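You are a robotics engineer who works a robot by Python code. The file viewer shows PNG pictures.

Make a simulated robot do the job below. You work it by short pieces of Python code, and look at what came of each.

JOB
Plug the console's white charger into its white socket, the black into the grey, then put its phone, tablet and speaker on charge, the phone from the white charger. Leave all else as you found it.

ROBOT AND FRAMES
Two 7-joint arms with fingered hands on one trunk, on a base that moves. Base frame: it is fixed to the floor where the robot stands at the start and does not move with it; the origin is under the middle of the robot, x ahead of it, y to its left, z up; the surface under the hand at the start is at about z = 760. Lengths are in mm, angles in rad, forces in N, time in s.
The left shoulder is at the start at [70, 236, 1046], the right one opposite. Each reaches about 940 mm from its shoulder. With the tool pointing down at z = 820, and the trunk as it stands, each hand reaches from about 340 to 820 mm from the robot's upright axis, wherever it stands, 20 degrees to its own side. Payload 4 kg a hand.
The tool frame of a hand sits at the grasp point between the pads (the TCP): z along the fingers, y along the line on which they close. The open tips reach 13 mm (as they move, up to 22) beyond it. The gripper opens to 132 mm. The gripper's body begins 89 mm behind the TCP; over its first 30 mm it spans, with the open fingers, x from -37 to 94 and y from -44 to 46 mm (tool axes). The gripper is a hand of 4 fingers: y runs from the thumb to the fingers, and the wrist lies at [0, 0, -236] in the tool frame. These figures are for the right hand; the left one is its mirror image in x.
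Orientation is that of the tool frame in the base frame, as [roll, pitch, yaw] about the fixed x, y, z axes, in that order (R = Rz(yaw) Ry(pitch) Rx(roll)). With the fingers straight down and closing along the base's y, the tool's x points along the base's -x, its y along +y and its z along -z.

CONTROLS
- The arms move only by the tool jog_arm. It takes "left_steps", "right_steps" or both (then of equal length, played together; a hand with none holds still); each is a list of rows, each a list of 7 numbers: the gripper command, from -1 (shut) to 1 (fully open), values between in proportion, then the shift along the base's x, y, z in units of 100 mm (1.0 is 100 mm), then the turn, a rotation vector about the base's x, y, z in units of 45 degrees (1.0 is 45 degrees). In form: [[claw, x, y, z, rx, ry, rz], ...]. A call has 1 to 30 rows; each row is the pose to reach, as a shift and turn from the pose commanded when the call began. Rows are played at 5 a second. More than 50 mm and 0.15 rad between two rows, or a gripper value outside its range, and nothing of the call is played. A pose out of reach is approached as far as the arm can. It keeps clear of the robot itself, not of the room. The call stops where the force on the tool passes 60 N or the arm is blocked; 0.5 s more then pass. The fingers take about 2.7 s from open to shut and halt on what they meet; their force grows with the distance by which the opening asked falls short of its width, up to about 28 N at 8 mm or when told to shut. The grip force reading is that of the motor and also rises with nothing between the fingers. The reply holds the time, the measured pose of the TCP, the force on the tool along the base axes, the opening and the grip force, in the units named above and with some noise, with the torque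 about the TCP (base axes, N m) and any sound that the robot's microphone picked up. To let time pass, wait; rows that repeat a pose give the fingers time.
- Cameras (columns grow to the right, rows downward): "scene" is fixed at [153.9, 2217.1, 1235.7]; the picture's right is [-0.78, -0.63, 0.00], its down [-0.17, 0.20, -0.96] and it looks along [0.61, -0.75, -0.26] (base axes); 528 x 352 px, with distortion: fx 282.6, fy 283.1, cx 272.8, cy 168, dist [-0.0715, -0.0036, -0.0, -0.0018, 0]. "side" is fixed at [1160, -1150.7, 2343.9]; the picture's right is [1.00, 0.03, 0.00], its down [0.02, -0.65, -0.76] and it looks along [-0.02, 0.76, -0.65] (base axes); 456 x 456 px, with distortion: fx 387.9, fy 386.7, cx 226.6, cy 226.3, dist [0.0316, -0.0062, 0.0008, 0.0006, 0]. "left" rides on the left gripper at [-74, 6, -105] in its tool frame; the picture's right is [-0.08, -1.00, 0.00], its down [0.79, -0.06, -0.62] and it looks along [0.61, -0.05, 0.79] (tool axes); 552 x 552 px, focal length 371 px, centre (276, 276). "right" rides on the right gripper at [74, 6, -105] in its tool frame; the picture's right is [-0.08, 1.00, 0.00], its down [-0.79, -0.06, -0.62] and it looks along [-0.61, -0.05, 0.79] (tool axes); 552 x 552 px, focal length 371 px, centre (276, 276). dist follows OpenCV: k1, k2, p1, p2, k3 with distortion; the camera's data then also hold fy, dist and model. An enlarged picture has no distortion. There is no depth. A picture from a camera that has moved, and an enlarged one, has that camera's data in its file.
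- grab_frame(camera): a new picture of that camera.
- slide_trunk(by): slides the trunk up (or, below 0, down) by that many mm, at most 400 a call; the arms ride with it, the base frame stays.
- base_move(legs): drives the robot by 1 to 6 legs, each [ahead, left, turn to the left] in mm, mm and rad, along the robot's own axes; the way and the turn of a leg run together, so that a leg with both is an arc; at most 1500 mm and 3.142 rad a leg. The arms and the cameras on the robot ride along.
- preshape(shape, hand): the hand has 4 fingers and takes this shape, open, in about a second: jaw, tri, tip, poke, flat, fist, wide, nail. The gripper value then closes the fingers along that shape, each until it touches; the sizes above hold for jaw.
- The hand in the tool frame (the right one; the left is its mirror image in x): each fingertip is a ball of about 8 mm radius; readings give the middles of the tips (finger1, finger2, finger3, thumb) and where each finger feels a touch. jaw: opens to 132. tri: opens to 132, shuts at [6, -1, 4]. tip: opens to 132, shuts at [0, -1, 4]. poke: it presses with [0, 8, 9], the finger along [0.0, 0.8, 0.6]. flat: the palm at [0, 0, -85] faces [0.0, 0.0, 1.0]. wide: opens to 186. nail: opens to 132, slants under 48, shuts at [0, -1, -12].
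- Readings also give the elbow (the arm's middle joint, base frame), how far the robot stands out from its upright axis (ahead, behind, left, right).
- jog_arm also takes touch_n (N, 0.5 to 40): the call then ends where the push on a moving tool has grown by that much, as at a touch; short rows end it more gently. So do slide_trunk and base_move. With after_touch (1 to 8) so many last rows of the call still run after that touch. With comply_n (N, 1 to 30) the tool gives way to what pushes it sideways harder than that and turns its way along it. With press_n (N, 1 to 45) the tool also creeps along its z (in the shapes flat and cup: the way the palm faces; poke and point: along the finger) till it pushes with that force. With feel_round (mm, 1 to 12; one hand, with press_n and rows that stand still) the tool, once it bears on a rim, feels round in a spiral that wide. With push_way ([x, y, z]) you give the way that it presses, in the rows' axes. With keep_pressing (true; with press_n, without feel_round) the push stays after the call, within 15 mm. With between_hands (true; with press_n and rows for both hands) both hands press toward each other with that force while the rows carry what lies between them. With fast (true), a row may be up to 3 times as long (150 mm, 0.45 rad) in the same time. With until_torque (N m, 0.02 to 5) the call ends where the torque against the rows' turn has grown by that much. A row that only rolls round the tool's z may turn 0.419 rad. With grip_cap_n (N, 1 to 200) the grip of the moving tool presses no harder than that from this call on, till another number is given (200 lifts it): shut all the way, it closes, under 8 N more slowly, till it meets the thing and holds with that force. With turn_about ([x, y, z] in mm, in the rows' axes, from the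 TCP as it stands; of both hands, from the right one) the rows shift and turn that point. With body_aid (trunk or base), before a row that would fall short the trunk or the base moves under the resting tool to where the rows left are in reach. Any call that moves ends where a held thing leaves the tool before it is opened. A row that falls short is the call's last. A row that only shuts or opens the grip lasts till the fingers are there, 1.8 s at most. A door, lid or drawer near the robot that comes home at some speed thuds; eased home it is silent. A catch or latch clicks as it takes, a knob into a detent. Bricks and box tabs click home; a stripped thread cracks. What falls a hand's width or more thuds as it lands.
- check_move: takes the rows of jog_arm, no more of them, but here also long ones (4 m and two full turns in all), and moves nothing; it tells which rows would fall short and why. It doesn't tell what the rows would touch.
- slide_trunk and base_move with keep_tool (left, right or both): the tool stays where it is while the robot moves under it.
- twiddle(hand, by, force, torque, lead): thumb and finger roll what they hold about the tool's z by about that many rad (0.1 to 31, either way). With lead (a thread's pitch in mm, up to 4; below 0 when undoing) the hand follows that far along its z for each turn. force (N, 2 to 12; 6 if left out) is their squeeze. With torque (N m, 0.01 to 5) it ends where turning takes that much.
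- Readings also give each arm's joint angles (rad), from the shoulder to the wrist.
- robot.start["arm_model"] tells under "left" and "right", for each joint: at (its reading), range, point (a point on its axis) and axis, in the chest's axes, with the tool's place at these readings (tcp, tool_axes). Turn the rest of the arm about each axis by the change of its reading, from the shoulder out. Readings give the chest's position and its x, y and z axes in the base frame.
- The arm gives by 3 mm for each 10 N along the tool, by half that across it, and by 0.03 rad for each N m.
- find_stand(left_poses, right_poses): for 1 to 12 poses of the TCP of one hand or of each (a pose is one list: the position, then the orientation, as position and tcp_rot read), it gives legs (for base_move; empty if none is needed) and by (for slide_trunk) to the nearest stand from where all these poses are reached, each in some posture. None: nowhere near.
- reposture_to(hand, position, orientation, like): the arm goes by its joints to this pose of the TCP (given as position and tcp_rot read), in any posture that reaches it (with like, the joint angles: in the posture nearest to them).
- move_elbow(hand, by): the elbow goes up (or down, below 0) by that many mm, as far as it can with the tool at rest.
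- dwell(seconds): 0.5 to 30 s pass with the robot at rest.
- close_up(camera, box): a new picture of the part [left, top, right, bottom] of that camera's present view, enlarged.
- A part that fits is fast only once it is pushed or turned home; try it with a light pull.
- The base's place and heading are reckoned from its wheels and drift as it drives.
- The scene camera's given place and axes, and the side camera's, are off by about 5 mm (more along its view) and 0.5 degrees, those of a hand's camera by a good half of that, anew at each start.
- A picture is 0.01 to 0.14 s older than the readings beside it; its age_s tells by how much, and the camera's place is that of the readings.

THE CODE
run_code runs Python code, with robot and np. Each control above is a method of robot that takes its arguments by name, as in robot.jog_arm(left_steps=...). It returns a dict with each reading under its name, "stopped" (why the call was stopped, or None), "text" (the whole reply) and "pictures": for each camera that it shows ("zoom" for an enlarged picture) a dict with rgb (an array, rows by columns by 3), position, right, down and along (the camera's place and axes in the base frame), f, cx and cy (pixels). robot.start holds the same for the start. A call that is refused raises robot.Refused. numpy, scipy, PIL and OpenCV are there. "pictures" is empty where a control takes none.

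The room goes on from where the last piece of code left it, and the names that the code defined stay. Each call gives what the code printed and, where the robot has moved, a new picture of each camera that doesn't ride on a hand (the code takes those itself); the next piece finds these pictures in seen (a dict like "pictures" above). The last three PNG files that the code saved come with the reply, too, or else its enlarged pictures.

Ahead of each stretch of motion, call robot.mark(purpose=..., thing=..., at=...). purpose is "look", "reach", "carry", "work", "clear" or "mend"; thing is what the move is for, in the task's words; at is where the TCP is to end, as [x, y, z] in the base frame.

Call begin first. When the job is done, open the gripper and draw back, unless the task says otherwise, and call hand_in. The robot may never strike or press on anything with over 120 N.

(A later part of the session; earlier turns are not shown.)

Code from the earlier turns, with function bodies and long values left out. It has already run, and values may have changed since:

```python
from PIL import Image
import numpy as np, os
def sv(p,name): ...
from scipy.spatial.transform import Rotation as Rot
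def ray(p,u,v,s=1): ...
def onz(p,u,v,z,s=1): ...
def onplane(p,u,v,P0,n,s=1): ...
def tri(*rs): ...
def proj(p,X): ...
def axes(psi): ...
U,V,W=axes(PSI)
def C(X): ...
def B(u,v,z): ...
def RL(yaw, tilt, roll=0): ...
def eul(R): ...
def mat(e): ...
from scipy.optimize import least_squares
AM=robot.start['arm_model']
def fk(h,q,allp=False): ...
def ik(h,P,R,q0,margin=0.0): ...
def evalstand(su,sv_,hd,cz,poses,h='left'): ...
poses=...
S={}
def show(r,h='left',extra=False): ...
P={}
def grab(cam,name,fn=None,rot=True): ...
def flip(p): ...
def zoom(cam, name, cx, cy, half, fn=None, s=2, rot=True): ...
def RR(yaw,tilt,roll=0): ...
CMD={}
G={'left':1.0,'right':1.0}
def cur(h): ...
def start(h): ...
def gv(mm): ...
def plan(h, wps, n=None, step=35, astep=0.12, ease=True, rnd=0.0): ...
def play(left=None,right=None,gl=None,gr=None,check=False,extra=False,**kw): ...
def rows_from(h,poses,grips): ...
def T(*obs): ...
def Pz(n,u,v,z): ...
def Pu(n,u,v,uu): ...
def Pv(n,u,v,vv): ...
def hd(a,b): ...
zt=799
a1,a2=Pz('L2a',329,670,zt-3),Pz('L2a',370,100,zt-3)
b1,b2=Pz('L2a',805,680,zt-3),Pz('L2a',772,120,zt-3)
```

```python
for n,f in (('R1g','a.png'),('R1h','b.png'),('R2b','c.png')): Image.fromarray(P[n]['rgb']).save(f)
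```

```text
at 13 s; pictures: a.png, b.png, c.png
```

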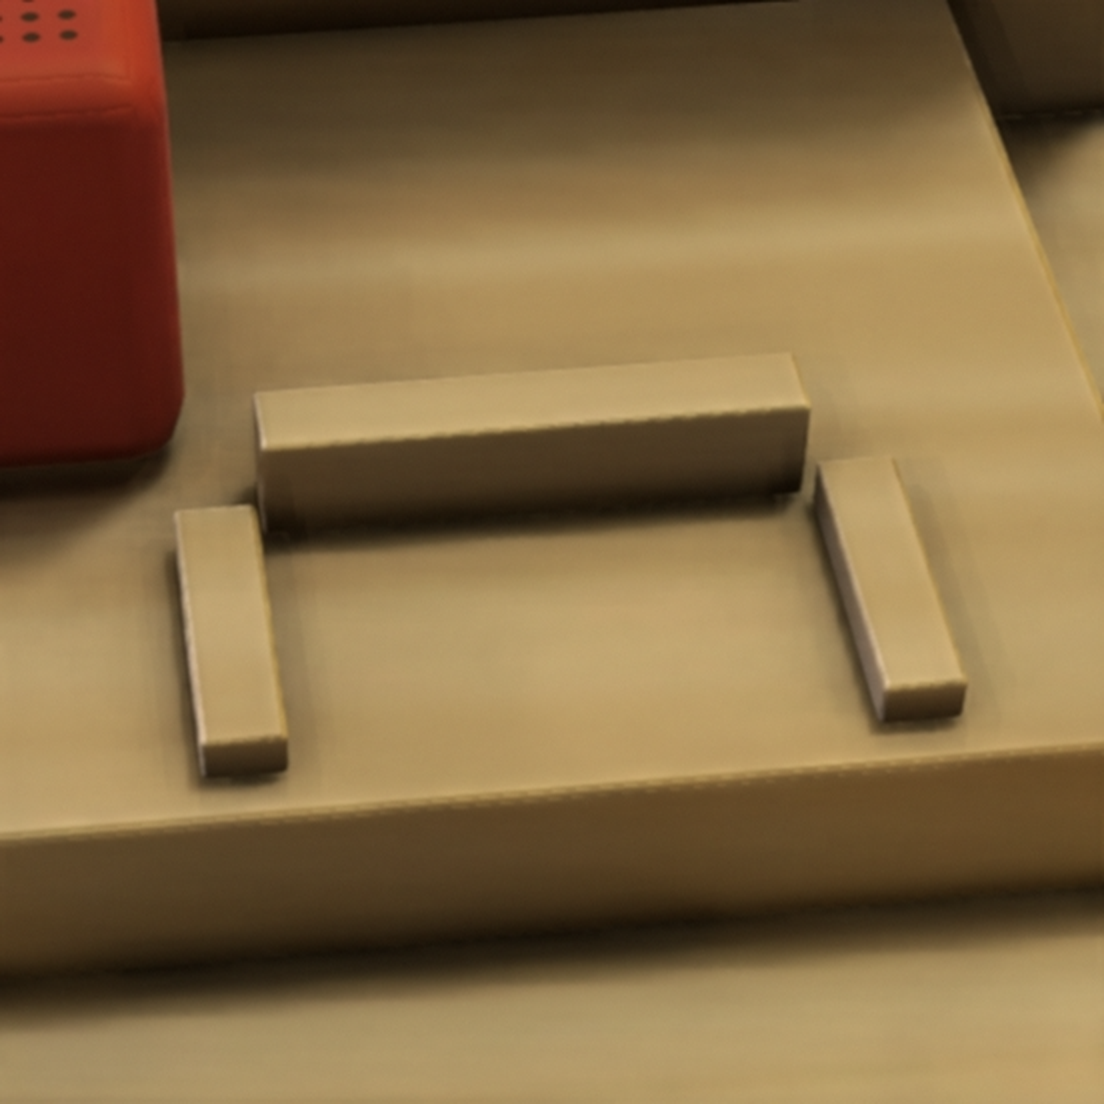

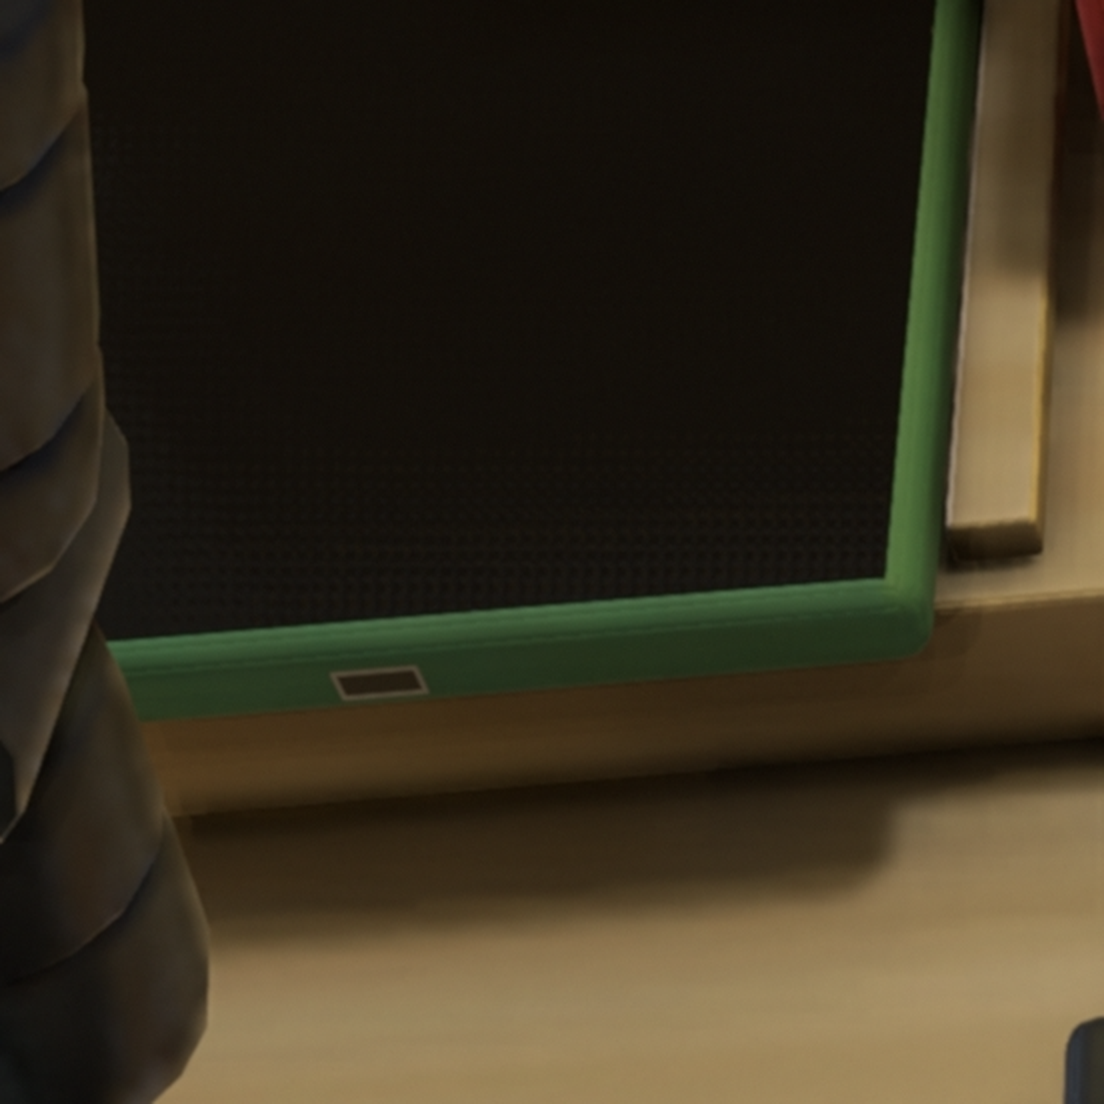

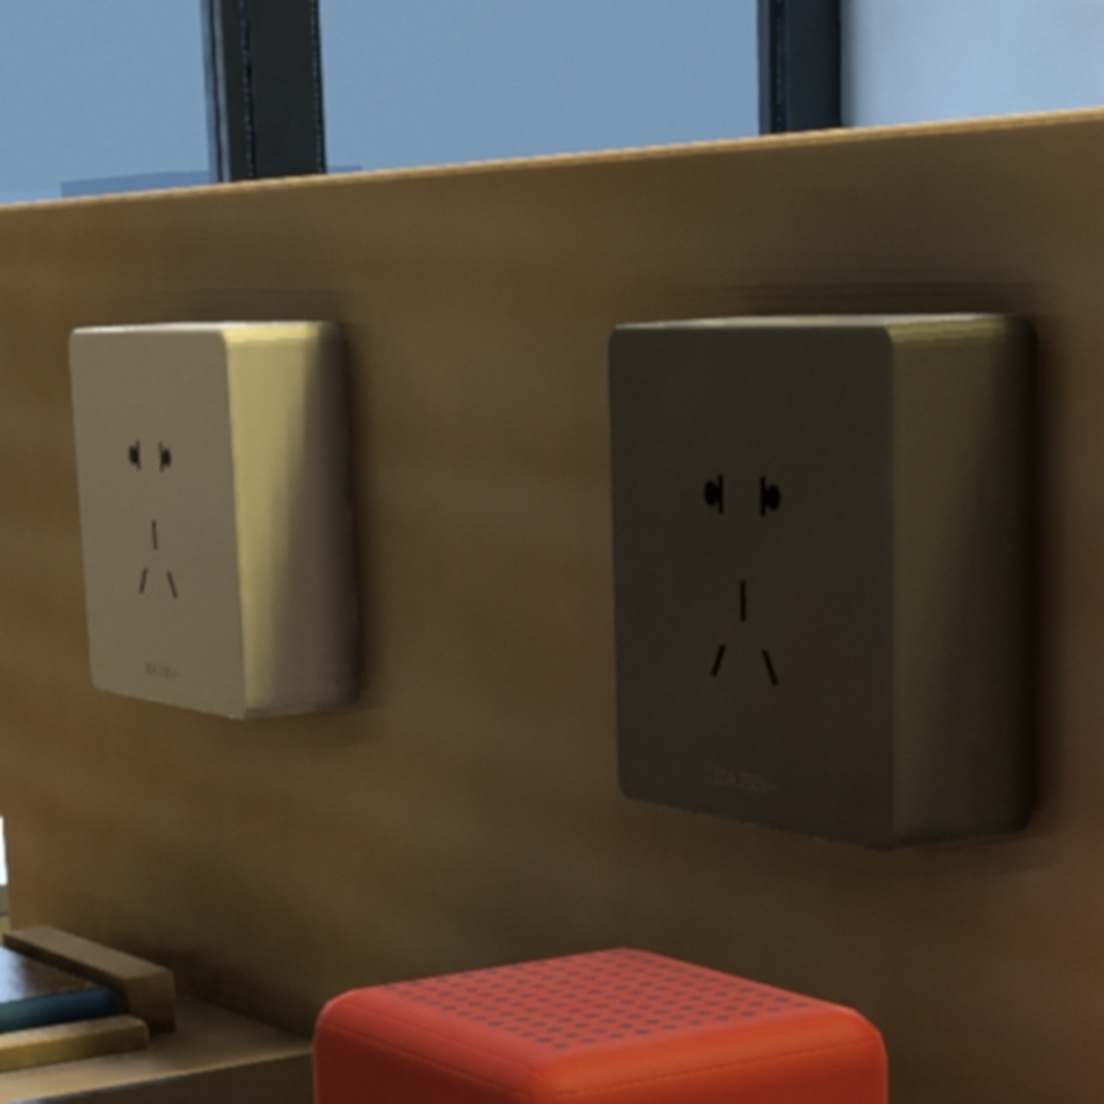

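```python
import re
OBS={}
def ob(pt,*l):
    for n,u,v in l: OBS[(pt,n)]=(u,v)
def grp(n): return re.match(r'[A-Z]\d+',n).group(0)
CAL={'L':np.zeros(6),'R':np.zeros(6)}; SHOT={}; PT={}
def campose(n,cal=None,shot=None):
    p=P[n]; Rc=np.column_stack([p['right'],p['down'],p['along']]); Rc=Rot.from_matrix(Rc).as_matrix()
    c=CAL[n[0]] if cal is None else cal; s=SHOT.get(grp(n),np.zeros(6)) if shot is None else shot
    return np.array(p['position'])+Rc@c[:3]+s[:3], Rot.from_rotvec(s[3:]).as_matrix()@Rc@Rot.from_rotvec(c[3:]).as_matrix()
def cp(n):
    o,Rc=campose(n); p=P[n]
    return dict(position=o,right=Rc[:,0],down=Rc[:,1],along=Rc[:,2],f=p['f'],cx=p['cx'],cy=p['cy'])
def T(*obs):
    X,e=tri(*[ray(cp(n),u,v) for n,u,v in obs]); return C(X),e
def Pz(n,u,v,z): return C(onz(cp(n),u,v,z))
def Pu(n,u,v,uu): return C(onplane(cp(n),u,v,B(uu,0,0),U))
def Pv(n,u,v,vv): return C(onplane(cp(n),u,v,B(0,vv,0),V))
def PJ(n,c): return proj(cp(n),B(*c))
PRI={}
def BA(sp=0.6,sa=0.002,verbose=True):
    cnt={}
    for (pt,n) in OBS: cnt.setdefault(pt,set()).add(grp(n))
    pts=[p for p in cnt if len(cnt[p])>1]; ob_=[(pt,n,uv) for (pt,n),uv in OBS.items() if pt in pts]
    gs=sorted({grp(n) for _,n,_ in ob_})
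    X0=[tri(*[ray(cp(n),*uv) for p,n,uv in ob_ if p==pt])[0] for pt in pts]
    x0=np.r_[CAL['L'],CAL['R'],np.concatenate([SHOT.get(g,np.zeros(6)) for g in gs]),np.concatenate(X0)]
    ng=len(gs); names=sorted({n for _,n,_ in ob_})
    def f(x):
        cal={'L':x[:6],'R':x[6:12]}; sh=x[12:12+6*ng].reshape(-1,6); X=x[12+6*ng:].reshape(-1,3); res=[]
        cps={n:campose(n,cal[n[0]],sh[gs.index(grp(n))]) for n in names}
        for pt,n,uv in ob_:
            o,Rc=cps[n]; q=Rc.T@(X[pts.index(pt)]-o); p=P[n]; sg=max(1.0,2.0*min(1,p['f']/2500))
            res+= [(p['cx']+p['f']*q[0]/q[2]-uv[0])/sg,(p['cy']+p['f']*q[1]/q[2]-uv[1])/sg]
        for k in 'LR': res+=list(cal[k][:3]/2.5)+list(cal[k][3:]/0.005)
        res+=list((sh[:,:3]/sp).ravel())+list((sh[:,3:]/sa).ravel())
        for k,(fn,sg) in PRI.items(): res.append(fn({pt:C(X[i]) for i,pt in enumerate(pts)})/sg)
        return np.array(res)
    sc=np.r_[np.tile([1,1,1,.003,.003,.003],2+ng),np.ones(3*len(pts))]
    s=least_squares(f,x0,x_scale=sc,loss='soft_l1',f_scale=2,max_nfev=30); x=s.x
    CAL['L']=x[:6]; CAL['R']=x[6:12]
    for i,g in enumerate(gs): SHOT[g]=x[12+6*i:18+6*i]
    for i,pt in enumerate(pts): PT[pt]=C(x[12+6*ng+3*i:15+6*ng+3*i])
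    if verbose:
        sd=np.sqrt(np.diag(np.linalg.inv(s.jac.T@s.jac)))
        print('cost',round(s.cost,1),'n',len(ob_))
        for j,k in enumerate('LR'): print(k,CAL[k][:3],np.degrees(CAL[k][3:]).round(2).tolist(),'sd',sd[6*j:6*j+3],np.degrees(sd[6*j+3:6*j+6]).round(2).tolist())
        for g in gs: print(g,C(SHOT[g][:3]),np.degrees(C(SHOT[g][3:])).round(2).tolist(),end=' | ')
        print()
        for i,(pt,n,uv) in enumerate(ob_):
            e=np.hypot(*s.fun[2*i:2*i+2])
            if e>2.5: print('  outlier',pt,n,round(e,1))
ob('gs',('R1c',552,490),('R2b',741.5,495.5)); ob('gsE',('R1c',584,667),('R2b',743,601))
ob('ws',('R2b',150,456)); ob('wsE',('R2b',155,535))
ob('sp0',('R1a',437,559),('R2c',432,470)); ob('spdot0',('R1a',579,274),('R2c',578,236))
ob('stopFL',('R1g',262,450),('R2c',519,614)); ob('stopFR',('R1g',809,406),('R2c',835,774)); ob('stopRR',('R1g',792,353),('R2c',908,756))
ob('railR',('R1g',965,682),('R2c',557,966)); ob('railL',('R1g',200,741),('R2c',184,718))
ob('blabel0',('R1d',517,340),('R2a',733,427))
ob('tport',('R1h',380,683),('L2b',556,583)); ob('tscrFR',('R1h',885,577),('L2b',1038,548))
ob('wport0',('L2a',555,902),('R1e',141,496)); ob('wlabel0',('L2a',572,329),('R2a',238,376)); ob('wW0',('L2a',751,286),('R1e',213,78))
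ob('btip0',('L2d',315,116),('R1e',708,237)); ob('oAcorner0',('L2d',241,972),('R1e',492,905)); ob('oAend0',('L2d',874,986),('R1e',943,820)); ob('bend0',('L2d',796,141),('R1e',1097,180))
BA()
for k,v in PT.items(): print(k,v)
print('ws',Pu('R2b',150,456,PT['gs'][0]))
```

```text
cost 6.3 n 38
L [-0.3  1.6 -3.8] [-0.09, 0.02, -0.01] sd [2.1 2.  2.4] [0.23, 0.26, 0.22]
R [ 0.8 -1.2  2.6] [0.21, 0.21, 0.14] sd [1.7 1.9 2.4] [0.18, 0.2, 0.19]
L2 [-0.2  0.   0.1] [-0.0, 0.01, -0.0] | R1 [ 0.1  0.  -0. ] [-0.01, -0.03, -0.03] | R2 [ 0.1 -0.  -0. ] [0.0, -0.0, -0.01] | 
gs [856.8 195.8 931. ]
gsE [856.9 195.8 912.9]
sp0 [767.6 165.3 812.4]
spdot0 [780.  137.5 855. ]
stopFL [753.5 115.4 804.1]
stopFR [753.6  35.5 804.4]
stopRR [765.8  35.6 804.3]
railR [702.3  23.  795.4]
railL [703.4 129.1 794.8]
blabel0 [571.6 187.3 822.7]
tport [683.6 297.6 794.8]
tscrFR [688.  232.3 801.6]
wport0 [484.8 320.9 784. ]
wlabel0 [512.  322.  806.2]
wW0 [515.3 310.7 807.6]
btip0 [512.2 277.9 765.9]
oAcorner0 [448.6 289.2 765.7]
oAend0 [450.5 247.6 767.5]
bend0 [512.6 237.3 767.2]
ws [856.8 433.1 931.2]
at 13 s; pictures: none, as the robot has not moved
```

```python
robot.mark(purpose='reach',thing='white charger',at=B(515,321,793).tolist())
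pl=plan('left',[(B(512,321,830),RL(2.5,10)),(B(515,321,792),RL(2.5,10))],n=9,rnd=0.5)
play(pl,gl=np.linspace(1,gv(50),10)[1:],extra=True)
grab('left','L3','a.png'); zoom('left','L3a',276,285,120,'b.png');
```

```text
t 14.5 stop: None | pos(c) [505.7 323.  843.4] F(c) [ 0.6 -0.  -0.4] T(c) [0.01, 0.01, -0.02] open 103.4 grip 0.1
   left_tcp_rot: [3.13, -0.173, 0.249]
   left_fingertips: [[-22.3, 57.7, 5.2], [-0.6, 57.9, 5.8], [23.1, 101.9, -10.8], [-0.2, -60.9, 4.4]]
   left_joint angles: [-1.164, 2.557, 0.656, 2.297, -0.822, -0.325, 1.566]
   left_elbow: [333.3, 623.6, 1343.9]
   left hand out of reach, approached as far as the arm can: row 4 (row 4: joint 1, 2 at its end (1 is at the shoulder); short by 10.0 mm and 0.017 rad)
   left joints allow a turn about the tool's z of: [4.538, -1.396]
   off aim [-9.3  2.  51.4] [-0.66, 0.06, -1.05]
at 15 s; pictures: scene, side, a.png, b.png
```

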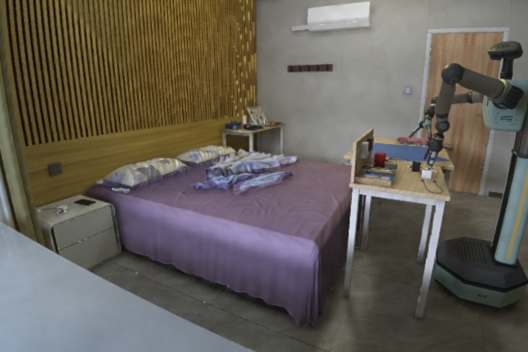

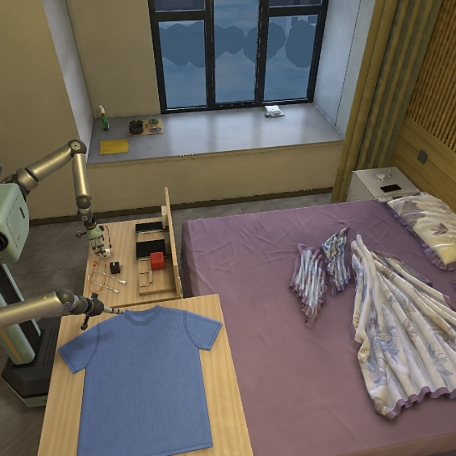

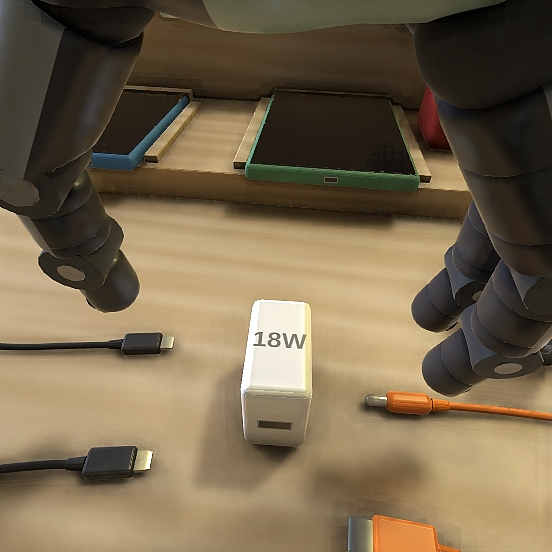

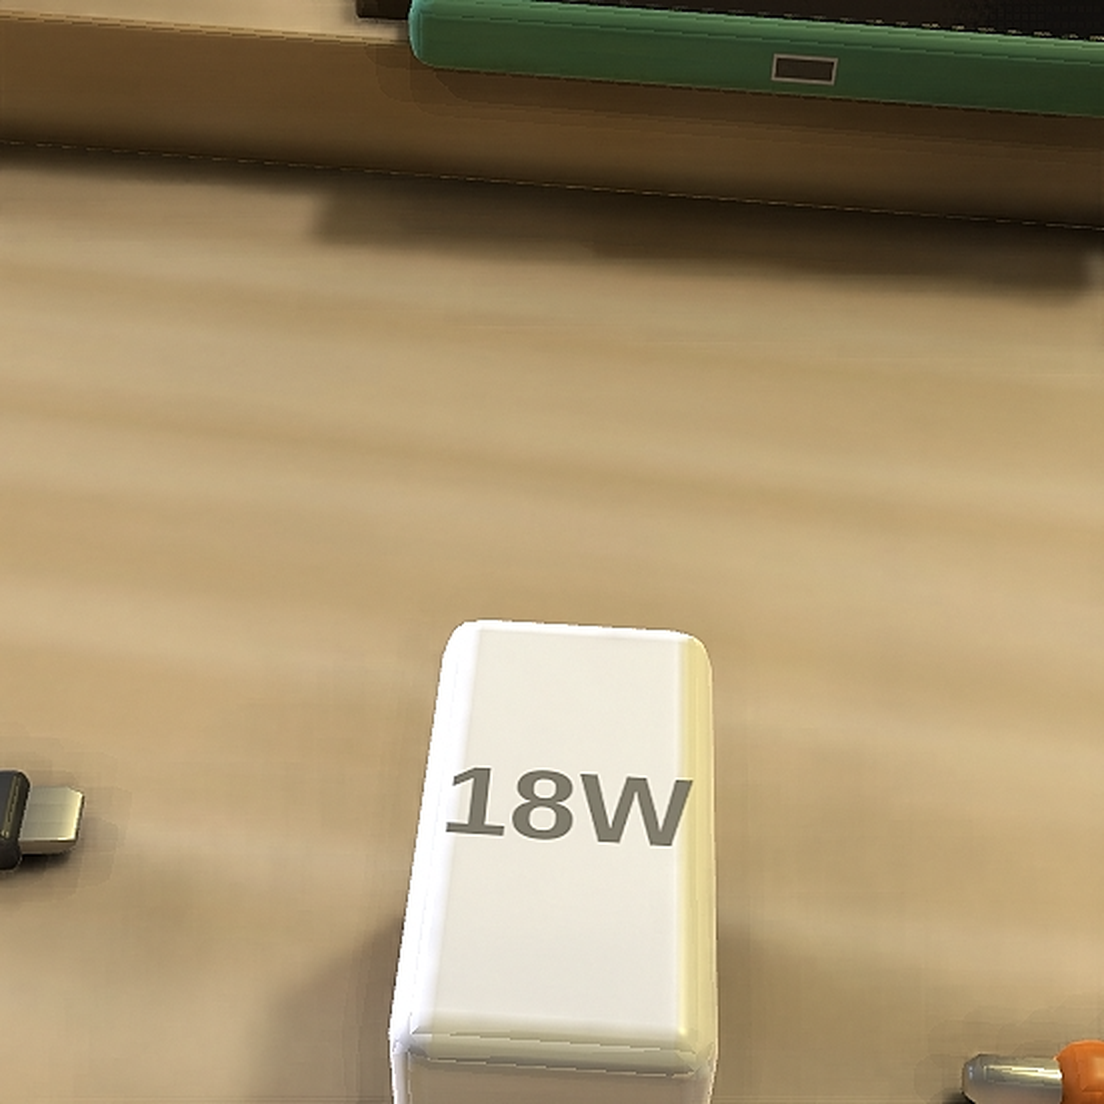

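```python
def chest():
    r=S['r']; return np.array(r['chest position']),np.array(r['chest axes']).T
def ikw(h,p,R,q0,**k):
    o,Rb=chest(); return ik(h,Rb.T@(p-o),Rb.T@R,np.array(q0,float),**k)
def fkw(h,q):
    o,Rb=chest(); p,R,pts=fk(h,q,True); return o+Rb@p,Rb@R,[o+Rb@x for x in pts]
print(chest()[0],S['r']['trunk travel left (down, up)'])
q=np.array(S['r']['left_joint angles']); print(fkw('left',q)[0],S['r']['left_position'])
p,R=cur('left'); rg=np.array(AM['left']['range'])
def ik_fix(h,p,R,q0,i,val):
    o,Rb=chest(); Pp=Rb.T@(p-o); Rr=Rb.T@R
    def f(q):
        a,b=fk(h,q); return np.r_[a-Pp,200*Rot.from_matrix(b@Rr.T).as_rotvec(),200*(q[i]-val)]
    s=least_squares(f,q0,max_nfev=50); return s.x,np.linalg.norm(s.fun)
qq=q.copy()
for v1 in np.arange(-1.1,2.9,0.25):
    qq,e=ik_fix('left',p,R,qq,0,v1); print(qq.round(2).tolist(),round(e,1),C(fkw('left',qq)[2][3]),'ok' if np.all(qq>rg[:,0])&np.all(qq<rg[:,1]) else 'X')
```

```text
[  61.   156.8 1247.4] [-725.0, 215.0]
[421.4 426.1 843. ] [422.3, 426.3, 843.4]
[-1.1, 2.63, 0.56, 2.3, -0.72, -0.3, 1.58] 0.0 [ 468.5  511.4 1365.9] X
[-0.89, 3.35, -0.0, 2.32, 0.1, -0.24, 1.8] 8.7 [ 451.5  284.2 1438.6] X
[-0.8, 3.45, -0.0, 2.35, 0.15, -0.18, 1.87] 49.0 [ 425.4  251.7 1456.8] X
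[-0.24, 5.26, -0.02, 2.38, 1.32, -0.66, 2.71] 68.2 [ 145.2   75.5 1063.6] X
[0.01, 5.55, 0.01, 2.31, 1.83, -0.74, 2.52] 49.7 [194.5 137.5 989.4] X
[0.22, 5.8, 0.05, 2.23, 2.35, -0.78, 2.2] 24.7 [263.3 207.3 953.6] X
[0.4, 5.63, 0.34, 2.19, 2.2, -0.67, 2.09] 0.0 [299.8 161.7 999.4] X
[0.65, 5.34, 0.78, 2.23, 1.78, -0.55, 2.12] 0.0 [ 311.1   94.9 1085.3] X
[0.9, 5.24, 1.11, 2.25, 1.58, -0.49, 2.11] 0.0 [ 323.    76.8 1135. ] X
[1.15, 5.2, 1.42, 2.26, 1.44, -0.45, 2.09] 0.0 [ 334.1   70.3 1174. ] X
[1.4, 5.2, 1.73, 2.27, 1.31, -0.42, 2.07] 0.0 [ 345.6   70.  1210.2] X
[1.65, 5.24, 2.04, 2.28, 1.17, -0.38, 2.05] 0.0 [ 359.3   75.8 1249.2] X
[1.9, 5.35, 2.37, 2.29, 0.98, -0.35, 2.01] 0.0 [ 378.6   93.5 1298.5] X
[2.15, 5.63, 2.78, 2.3, 0.61, -0.29, 1.92] 0.0 [ 415.5  156.4 1377.9] X
[2.29, 6.04, 3.14, 2.33, 0.12, -0.21, 1.83] 26.3 [ 441.6  273.1 1447.3] X
[2.39, 5.88, 3.14, 2.37, 0.18, -0.17, 1.93] 66.2 [ 406.8  223.4 1460.5] X
at 15 s; pictures: none, as the robot has not moved
```

```python
def selfmotion(h,p,R,q0,steps=60,ds=0.12,sign=1):
    o,Rb=chest(); Pp=Rb.T@(p-o); Rr=Rb.T@R; q=np.array(q0,float); out=[]; prev=None
    def e(q):
        a,b=fk(h,q); return np.r_[a-Pp,200*Rot.from_matrix(b@Rr.T).as_rotvec()]
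    def J(q):
        e0=e(q); return np.column_stack([(e(q+1e-5*np.eye(7)[i])-e0)/1e-5 for i in range(7)])
    for k in range(steps):
        for _ in range(4): q=q-np.linalg.pinv(J(q))@e(q)
        out.append(q.copy()); n=np.linalg.svd(J(q))[2][-1]
        if prev is None: n=n*np.sign(n[1])*-sign
        elif n@prev<0: n=-n
        prev=n; q=q+ds*n
    return out
for qq in selfmotion('left',p,R,q,steps=60,ds=0.15)[::2]:
    print(qq.round(2).tolist(),C(fkw('left',qq)[2][3]),'ok' if np.all(qq>rg[:,0])&np.all(qq<rg[:,1]) else 'X')
for ps in poses:
    qq,e,m=ikw('left',np.array(ps[:3]),mat(ps[3:]),[0.8,2.0,-0.37,1.87,-1,0.86,0]); print(C(ps[:3]),qq.round(2).tolist(),round(e,1),round(m,2),C(fkw('left',qq)[2][3]))
```

```text
[-1.16, 2.55, 0.66, 2.29, -0.82, -0.32, 1.56] [ 464.9  533.3 1344.8] X
[-1.29, 2.44, 0.84, 2.29, -0.98, -0.35, 1.52] [ 456.9  562.7 1306.9] X
[-1.43, 2.36, 1.03, 2.28, -1.13, -0.38, 1.49] [ 447.6  583.  1269.1] X
[-1.59, 2.31, 1.23, 2.27, -1.27, -0.41, 1.47] [ 437.7  595.7 1232.6] X
[-1.76, 2.28, 1.44, 2.26, -1.4, -0.44, 1.45] [ 427.5  602.2 1197.6] X
[-1.93, 2.28, 1.65, 2.25, -1.52, -0.47, 1.43] [ 416.9  603.6 1163.4] X
[-2.1, 2.3, 1.86, 2.24, -1.65, -0.51, 1.42] [ 405.8  600.  1129.1] X
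[-2.26, 2.34, 2.06, 2.23, -1.79, -0.55, 1.42] [ 394.   590.7 1094.2] X
[-2.4, 2.41, 2.26, 2.22, -1.94, -0.6, 1.42] [ 381.5  574.6 1058.6] X
[-2.53, 2.51, 2.44, 2.2, -2.11, -0.65, 1.43] [ 368.7  550.3 1023.6] X
[-2.62, 2.63, 2.59, 2.18, -2.3, -0.7, 1.46] [356.5 517.8 991.7] X
[-2.69, 2.77, 2.73, 2.17, -2.51, -0.75, 1.51] [345.6 478.6 965.8] X
[-2.74, 2.91, 2.85, 2.15, -2.73, -0.78, 1.59] [336.2 435.3 947.6] X
[-2.77, 3.05, 2.94, 2.15, -2.95, -0.81, 1.68] [328.  390.3 937. ] X
[-2.79, 3.19, 3.04, 2.14, -3.18, -0.81, 1.78] [320.3 344.7 933.6] X
[-2.8, 3.33, 3.13, 2.15, -3.4, -0.8, 1.88] [312.7 298.9 937.2] X
[-2.8, 3.48, 3.22, 2.16, -3.63, -0.77, 1.97] [306.  253.  948.3] X
[-2.79, 3.63, 3.33, 2.17, -3.85, -0.73, 2.04] [301.2 208.2 967.7] X
[-2.75, 3.78, 3.47, 2.19, -4.05, -0.68, 2.08] [299.6 166.9 995.2] X
[-2.68, 3.91, 3.62, 2.21, -4.25, -0.62, 2.11] [ 301.8  132.2 1028.7] X
[-2.57, 4.03, 3.8, 2.22, -4.42, -0.57, 2.12] [ 307.   106.2 1064.5] X
[-2.43, 4.12, 4.0, 2.23, -4.56, -0.53, 2.12] [ 314.    88.9 1098.6] X
[-2.27, 4.18, 4.21, 2.24, -4.68, -0.5, 2.11] [ 321.5   78.2 1129.6] X
[-2.1, 4.21, 4.43, 2.25, -4.78, -0.47, 2.1] [ 329.2   72.2 1157.6] X
[-1.92, 4.23, 4.65, 2.26, -4.88, -0.44, 2.09] [ 337.1   69.7 1184. ] X
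[-1.74, 4.22, 4.87, 2.27, -4.97, -0.42, 2.07] [ 345.5   70.  1210. ] X
[-1.57, 4.2, 5.09, 2.27, -5.07, -0.39, 2.05] [ 354.8   73.3 1236.9] X
[-1.4, 4.15, 5.3, 2.28, -5.18, -0.37, 2.03] [ 365.6   80.5 1266. ] X
[-1.24, 4.08, 5.51, 2.29, -5.31, -0.34, 2.01] [ 378.4   93.4 1298.2] X
[-1.11, 3.97, 5.7, 2.29, -5.45, -0.32, 1.98] [ 393.5  114.4 1333.2] X
[510. 325. 785.] [0.95, 0.91, -1.53, 2.25, -1.26, -0.99, 1.21] 0.0 0.21 [ 377.3  617.2 1112.3]
[830. 445. 920.] [1.46, 0.78, -1.51, 1.27, -1.14, -0.28, 0.46] 0.0 0.33 [ 449.8  579.3 1220.2]
[830. 205. 920.] [1.38, 0.28, -1.32, 1.08, -1.31, -0.56, 0.7] 0.0 0.15 [ 512.6  420.  1191. ]
[795. 445. 920.] [1.7, 0.38, -2.12, 0.7, -1.32, 0.46, 0.39] 0.0 0.14 [ 508.1  460.3 1274.3]
[790. 205. 920.] [1.69, -0.08, -2.24, 0.59, -1.26, 0.63, 0.77] 0.0 0.21 [ 513.8  303.7 1270.9]
[470. 385. 760.] [1.2, 1.0, -1.74, 2.09, -1.23, -0.41, -0.49] 0.0 0.23 [ 381.1  637.  1166.3]
[452. 262. 760.] [1.06, 0.65, -1.58, 2.06, -1.47, -0.5, 3.0] 1.0 0.0 [ 439.   542.8 1104.7]
[670. 500. 785.] [1.29, 0.87, -1.59, 1.29, -1.29, -0.11, 0.45] 0.0 0.17 [ 421.2  604.3 1179.3]
[670.  80. 785.] [1.38, -0.08, -1.79, 0.88, -1.29, -0.02, 1.02] 0.0 0.17 [ 505.3  295.2 1176.9]
[570.  40. 760.] [1.39, -0.09, -1.91, 1.24, -1.21, -0.07, 0.78] 0.0 0.26 [ 504.9  294.3 1176.4]
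[750. 445. 980.] [1.97, 0.55, -2.27, 1.17, -1.25, 0.5, 0.64] 0.0 0.22 [ 472.5  516.1 1349. ]
at 15 s; pictures: none, as the robot has not moved
```

```python
for zz in (843,900):
  pt,Rt=B(508,322,zz),RL(2.5,10)
  q2,e,m=ikw('left',pt,Rt,[0.95,0.91,-1.53,2.25,-1.26,-0.99,1.21]); 
  q1=selfmotion('left',pt,Rt,q,steps=1)[0]
  print(zz,q1.round(2).tolist(),q2.round(2).tolist(),e,m,C(fkw('left',q2)[2][3]))
  for s in np.linspace(0,1,9):
    a,b,pts=fkw('left',q1*(1-s)+q2*s); print('  ',C(a),C(b[:,2]).round(2).tolist(),C(pts[3]))
for qq in selfmotion('left',pt,Rt,q2,steps=12,ds=0.2,sign=1)[::2]+selfmotion('left',pt,Rt,q2,steps=12,ds=0.2,sign=-1)[::2]:
    print(qq.round(2).tolist(),C(fkw('left',qq)[2][3]),'ok' if np.all(qq>rg[:,0])&np.all(qq<rg[:,1]) else 'X')
```

```text
843 [-1.17, 2.57, 0.66, 2.28, -0.83, -0.31, 1.59] [1.65, 0.78, -2.03, 2.26, -1.2, -0.39, 1.52] 0.009754524056568658 0.24966689207460124 [ 448.5  582.8 1255.1]
   [508. 322. 843.] [0.17, 0.01, -0.98] [ 468.4  526.7 1345.2]
   [550.6 490.5 899.1] [0.28, 0.22, -0.94] [ 386.4  600.  1399.6]
   [522.3 595.  921.7] [0.26, 0.29, -0.92] [ 295.5  659.5 1398.7]
   [480.  615.  894.4] [0.22, 0.22, -0.95] [ 228.2  699.4 1348.3]
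   [462.  558.5 847.7] [0.2, 0.04, -0.98] [ 207.6  716.2 1272.2]
   [466.9 459.1 818.1] [0.17, -0.13, -0.98] [ 238.7  709.4 1202.9]
   [475.1 362.5 814.7] [0.12, -0.23, -0.97] [ 307.6  681.7 1169.5]
   [482.3 309.4 824.3] [0.1, -0.19, -0.98] [ 387.5  637.6 1187.5]
   [508. 322. 843.] [0.17, 0.01, -0.98] [ 448.5  582.8 1255.1]
900 [-1.01, 2.54, 0.71, 2.37, -0.9, -0.18, 1.64] [1.88, 0.77, -2.1, 2.35, -1.2, -0.23, 1.6] 0.005846863942877404 0.1605083031451775 [ 442.4  579.7 1316.4]
   [508. 322. 900.] [0.17, 0.01, -0.98] [ 444.3  538.  1387.5]
   [542.2 468.6 948.5] [0.27, 0.16, -0.95] [ 353.5  609.4 1425.8]
   [519.9 551.3 960.4] [0.28, 0.18, -0.94] [ 264.9  666.3 1407.2]
   [492.7 554.1 932. ] [0.27, 0.06, -0.96] [ 209.8  703.1 1344.7]
   [485.8 489.7 896.2] [0.25, -0.13, -0.96] [ 206.4  716.6 1267. ]
   [489.2 394.2 880.2] [0.2, -0.3, -0.93] [ 252.5  707.1 1208.1]
   [486.6 312.8 881.7] [0.13, -0.35, -0.93] [ 327.4  677.6 1193.7]
   [484.8 283.2 886.1] [0.1, -0.25, -0.96] [ 400.5  633.3 1232.9]
   [508. 322. 900.] [0.17, 0.01, -0.98] [ 442.4  579.7 1316.4]
[1.88, 0.77, -2.1, 2.35, -1.2, -0.23, 1.6] [ 442.4  579.7 1316.4] ok
[2.08, 0.66, -2.35, 2.36, -0.99, -0.19, 1.63] [ 444.3  551.6 1369.1] ok
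[2.23, 0.49, -2.58, 2.37, -0.75, -0.17, 1.67] [ 443.1  507.3 1419.7] X
[2.34, 0.29, -2.77, 2.38, -0.49, -0.14, 1.71] [ 437.8  447.  1460.8] X
[2.41, 0.07, -2.94, 2.38, -0.22, -0.13, 1.76] [ 428.2  375.2 1485. ] X
[2.44, -0.17, -3.09, 2.38, 0.06, -0.13, 1.81] [ 415.   298.9 1488.3] X
[1.88, 0.77, -2.1, 2.35, -1.2, -0.23, 1.6] [ 442.4  579.7 1316.4] ok
[1.67, 0.83, -1.84, 2.34, -1.39, -0.26, 1.58] [ 438.6  594.5 1265.6] ok
[1.44, 0.85, -1.56, 2.33, -1.56, -0.3, 1.57] [ 433.3  599.1 1216.7] X
[1.22, 0.83, -1.29, 2.32, -1.74, -0.34, 1.56] [ 426.7  594.6 1167.9] X
[1.01, 0.76, -1.02, 2.31, -1.94, -0.38, 1.56] [ 418.5  579.8 1117.9] X
[0.82, 0.65, -0.78, 2.3, -2.16, -0.43, 1.58] [ 408.5  551.9 1067.3] X
at 15 s; pictures: none, as the robot has not moved
```

```python
zoom('left','L3b',275,375,80); zoom('left','L3c',330,165,95); zoom('left','L3d',130,410,80); zoom('left','L3e',400,470,82)
robot.mark(purpose='mend',thing='white charger',at=B(512,322,890).tolist())
pl=plan('left',[(B(512,345,895),RL(2.5,10))],n=3,ease=False)
r=play(pl,check=True)
if 'short' not in r['text']:
    play(pl)
    r=robot.reposture_to(hand='left',position=B(512,322,890).tolist(),orientation=eul(RL(2.5,10)),like=[1.85,0.77,-2.1,2.33,-1.2,-0.25,1.6]); CMD.pop('left',None); show(r,extra=True)
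    grab('left','L4','a.png')
```

```text
every row is in reach
left fingertips at the last pose, as now bent (base frame): [[407.0, 389.0, 936.0], [429.0, 395.0, 940.0], [459.0, 357.0, 961.0], [400.0, 508.0, 940.0]]
t 15.7 stop: None | pos(c) [502.6 348.4 945.8] F(c) [ 0.2 -0.2  0.2] T(c) [0.01, -0.0, 0.03] open 60.9 grip 0.8
   left joints allow a turn about the tool's z of: [4.538, -1.396]
   off aim [-9.4  3.4 50.8] [-0.71, -0.05, -1.06]
t 21.8 stop: None | pos(c) [511.2 322.8 890.4] F(c) [0.1 0.2 0.1] T(c) [0.03, 0.03, 0.03] open 49.2 grip 0.0
   left_tcp_rot: [-3.139, -0.177, 0.267]
   left_fingertips: [[-22.9, 33.5, 5.5], [-0.1, 33.3, 5.7], [23.4, 100.6, -10.5], [-0.1, -33.8, 4.1]]
   left_joint angles: [1.829, 0.775, -2.058, 2.339, -1.229, -0.251, 1.599]
   left_elbow: [302.6, 666.3, 1297.1]
at 22 s; pictures: scene, side, a.png
```

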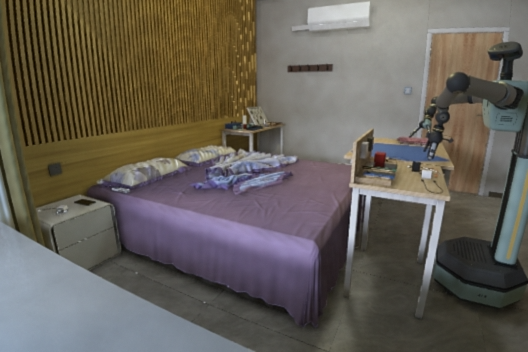

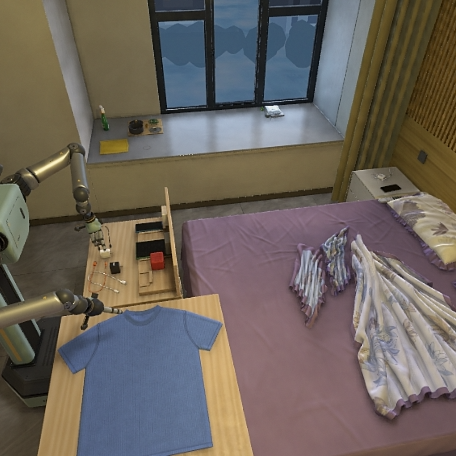

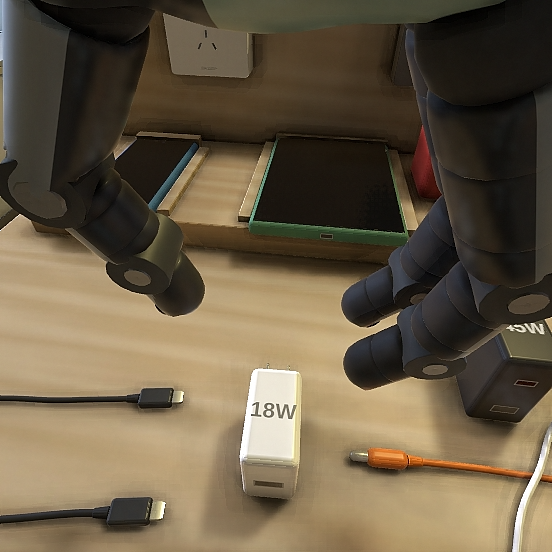

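```python
def play(left=None,right=None,gl=None,gr=None,check=False,extra=False,**kw):
    a={}
    for h,ps,g in(('left',left,gl),('right',right,gr)):
        if ps is None: continue
        gs=[G[h]]*len(ps) if g is None else ([g]*len(ps) if np.isscalar(g) else list(g))
        a[h+'_steps']=rows_from(h,ps,gs)
    c=robot.check_move(**a)
    if check or 'short' in c['text']:
        print('CHECK:',c['text'] if 'short' in c['text'] else 'ok')
        if check: return c
        raise RuntimeError('not played')
    r=robot.jog_arm(**a,**kw)
    for h,ps in(('left',left),('right',right)):
        if ps is None: continue
        G[h]=a[h+'_steps'][-1][0]
        show(r,h,extra)
        CMD.pop(h,None)
        e=np.array(r[h+'_position'])-ps[-1][0]; ea=Rot.from_matrix(mat(r[h+'_tcp_rot'])@ps[-1][1].T).as_rotvec()
        print('   off aim',C(e),np.degrees(C(ea)).round(2).tolist())
        if r['stopped'] is None and 'out of reach' not in r['text'] and np.linalg.norm(e)<8 and not any(k in kw for k in('press_n','comply_n','after_touch')): CMD[h]=ps[-1]
    return r
zoom('left','L4a',210,55,50,'a.png'); zoom('left','L4b',270,432,76,'b.png'); zoom('left','L4c',330,200,90,'c.png'); zoom('left','L4d',500,375,52); zoom('left','L4e',145,455,75); zoom('left','L4f',390,458,50);
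```

```text
at 22 s; pictures: a.png, b.png, c.png
```

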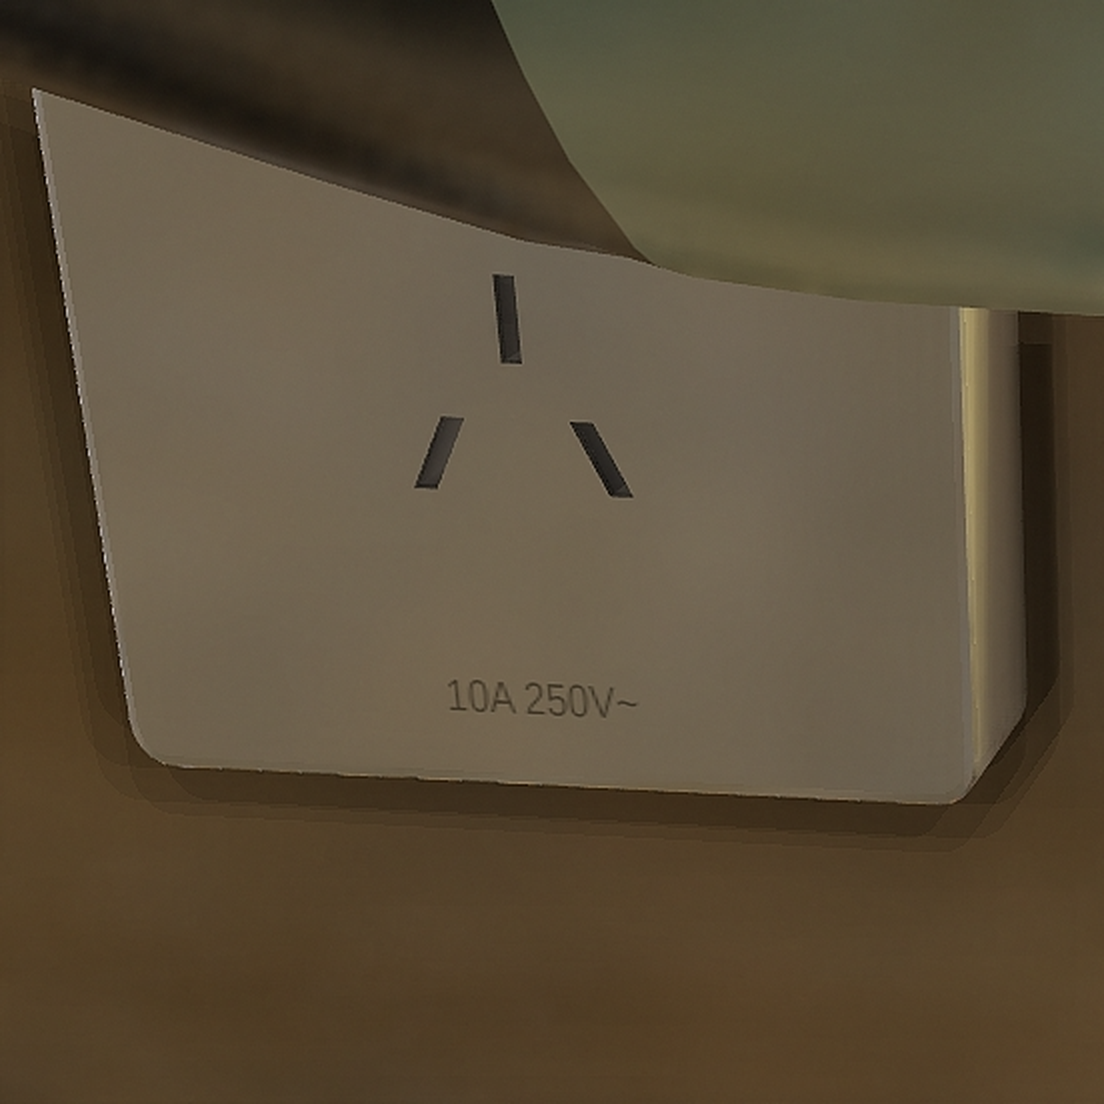

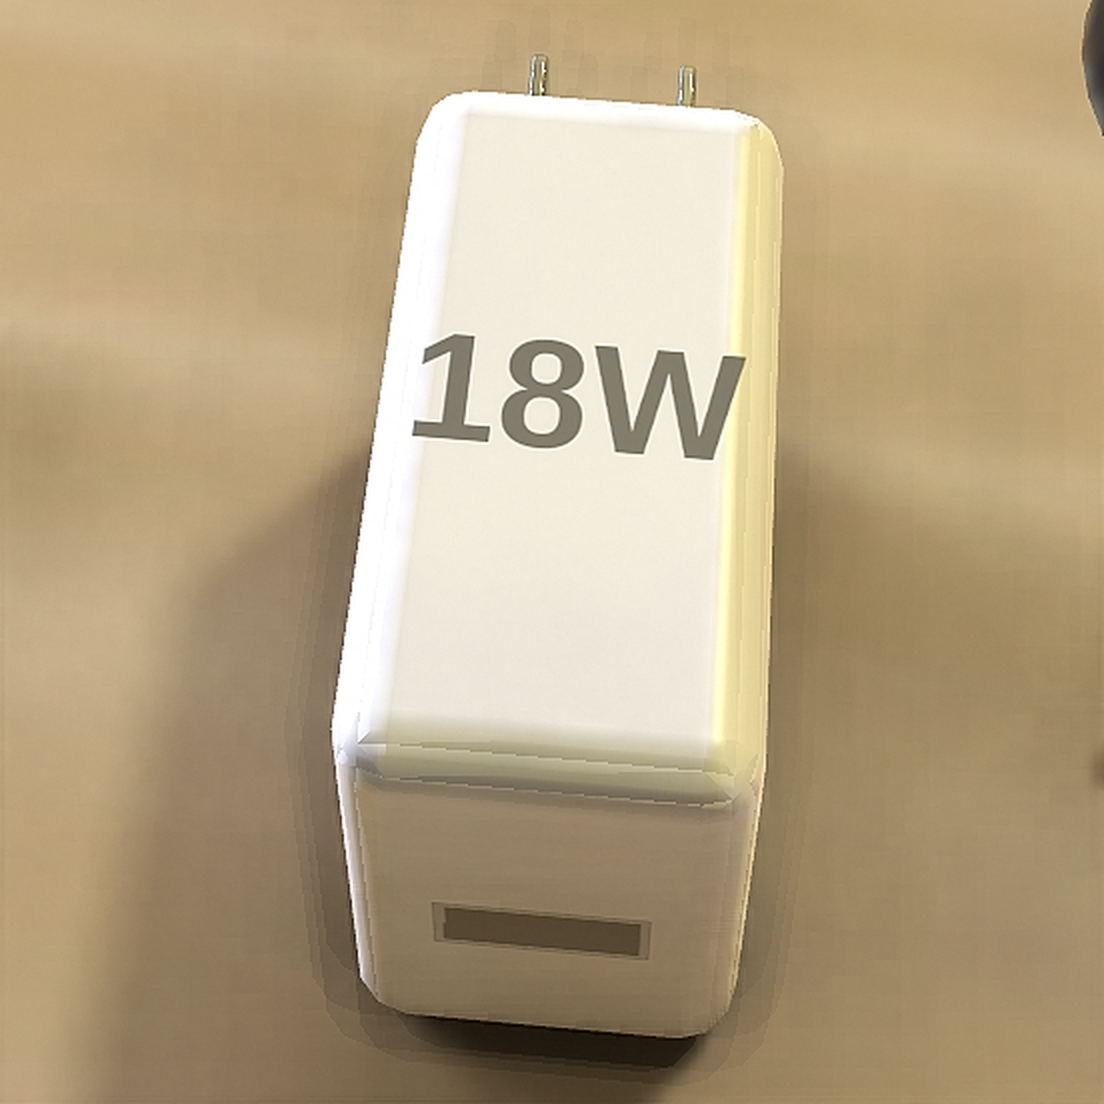

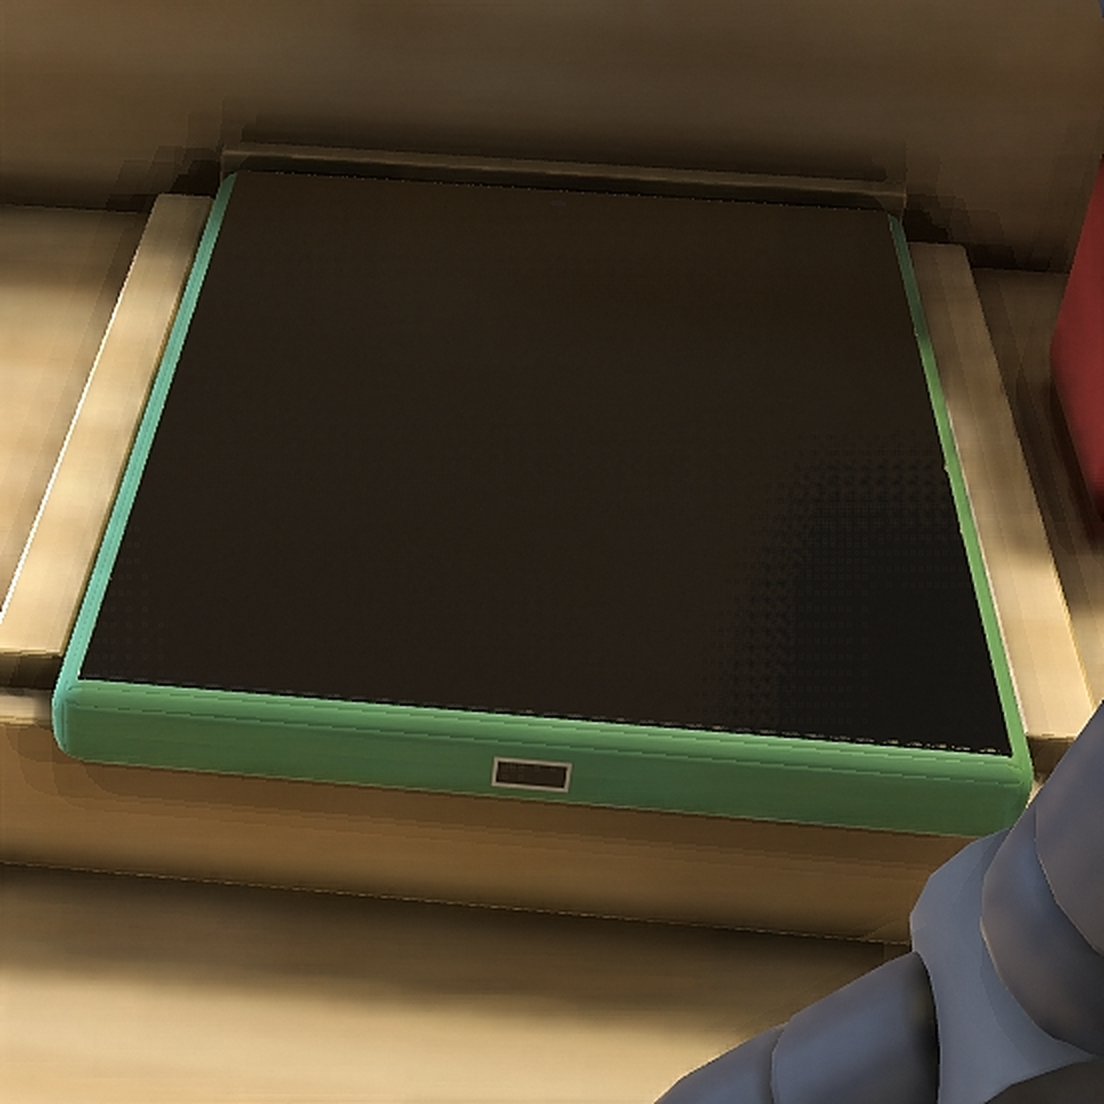

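```python
def sheet(names,fn,size=552):
    ims=[Image.fromarray(P[n]['rgb']).resize((size,size),Image.LANCZOS) for n in names]
    S_=Image.new('RGB',(size*2,size*((len(ims)+1)//2)))
    for i,im in enumerate(ims): S_.paste(im,((i%2)*size,(i//2)*size))
    S_.save(fn)
for n,f in (('L4d','a.png'),('L4e','b.png'),('L3b','c.png')): Image.fromarray(P[n]['rgb']).save(f)
```

```text
at 22 s; pictures: a.png, b.png, c.png
```

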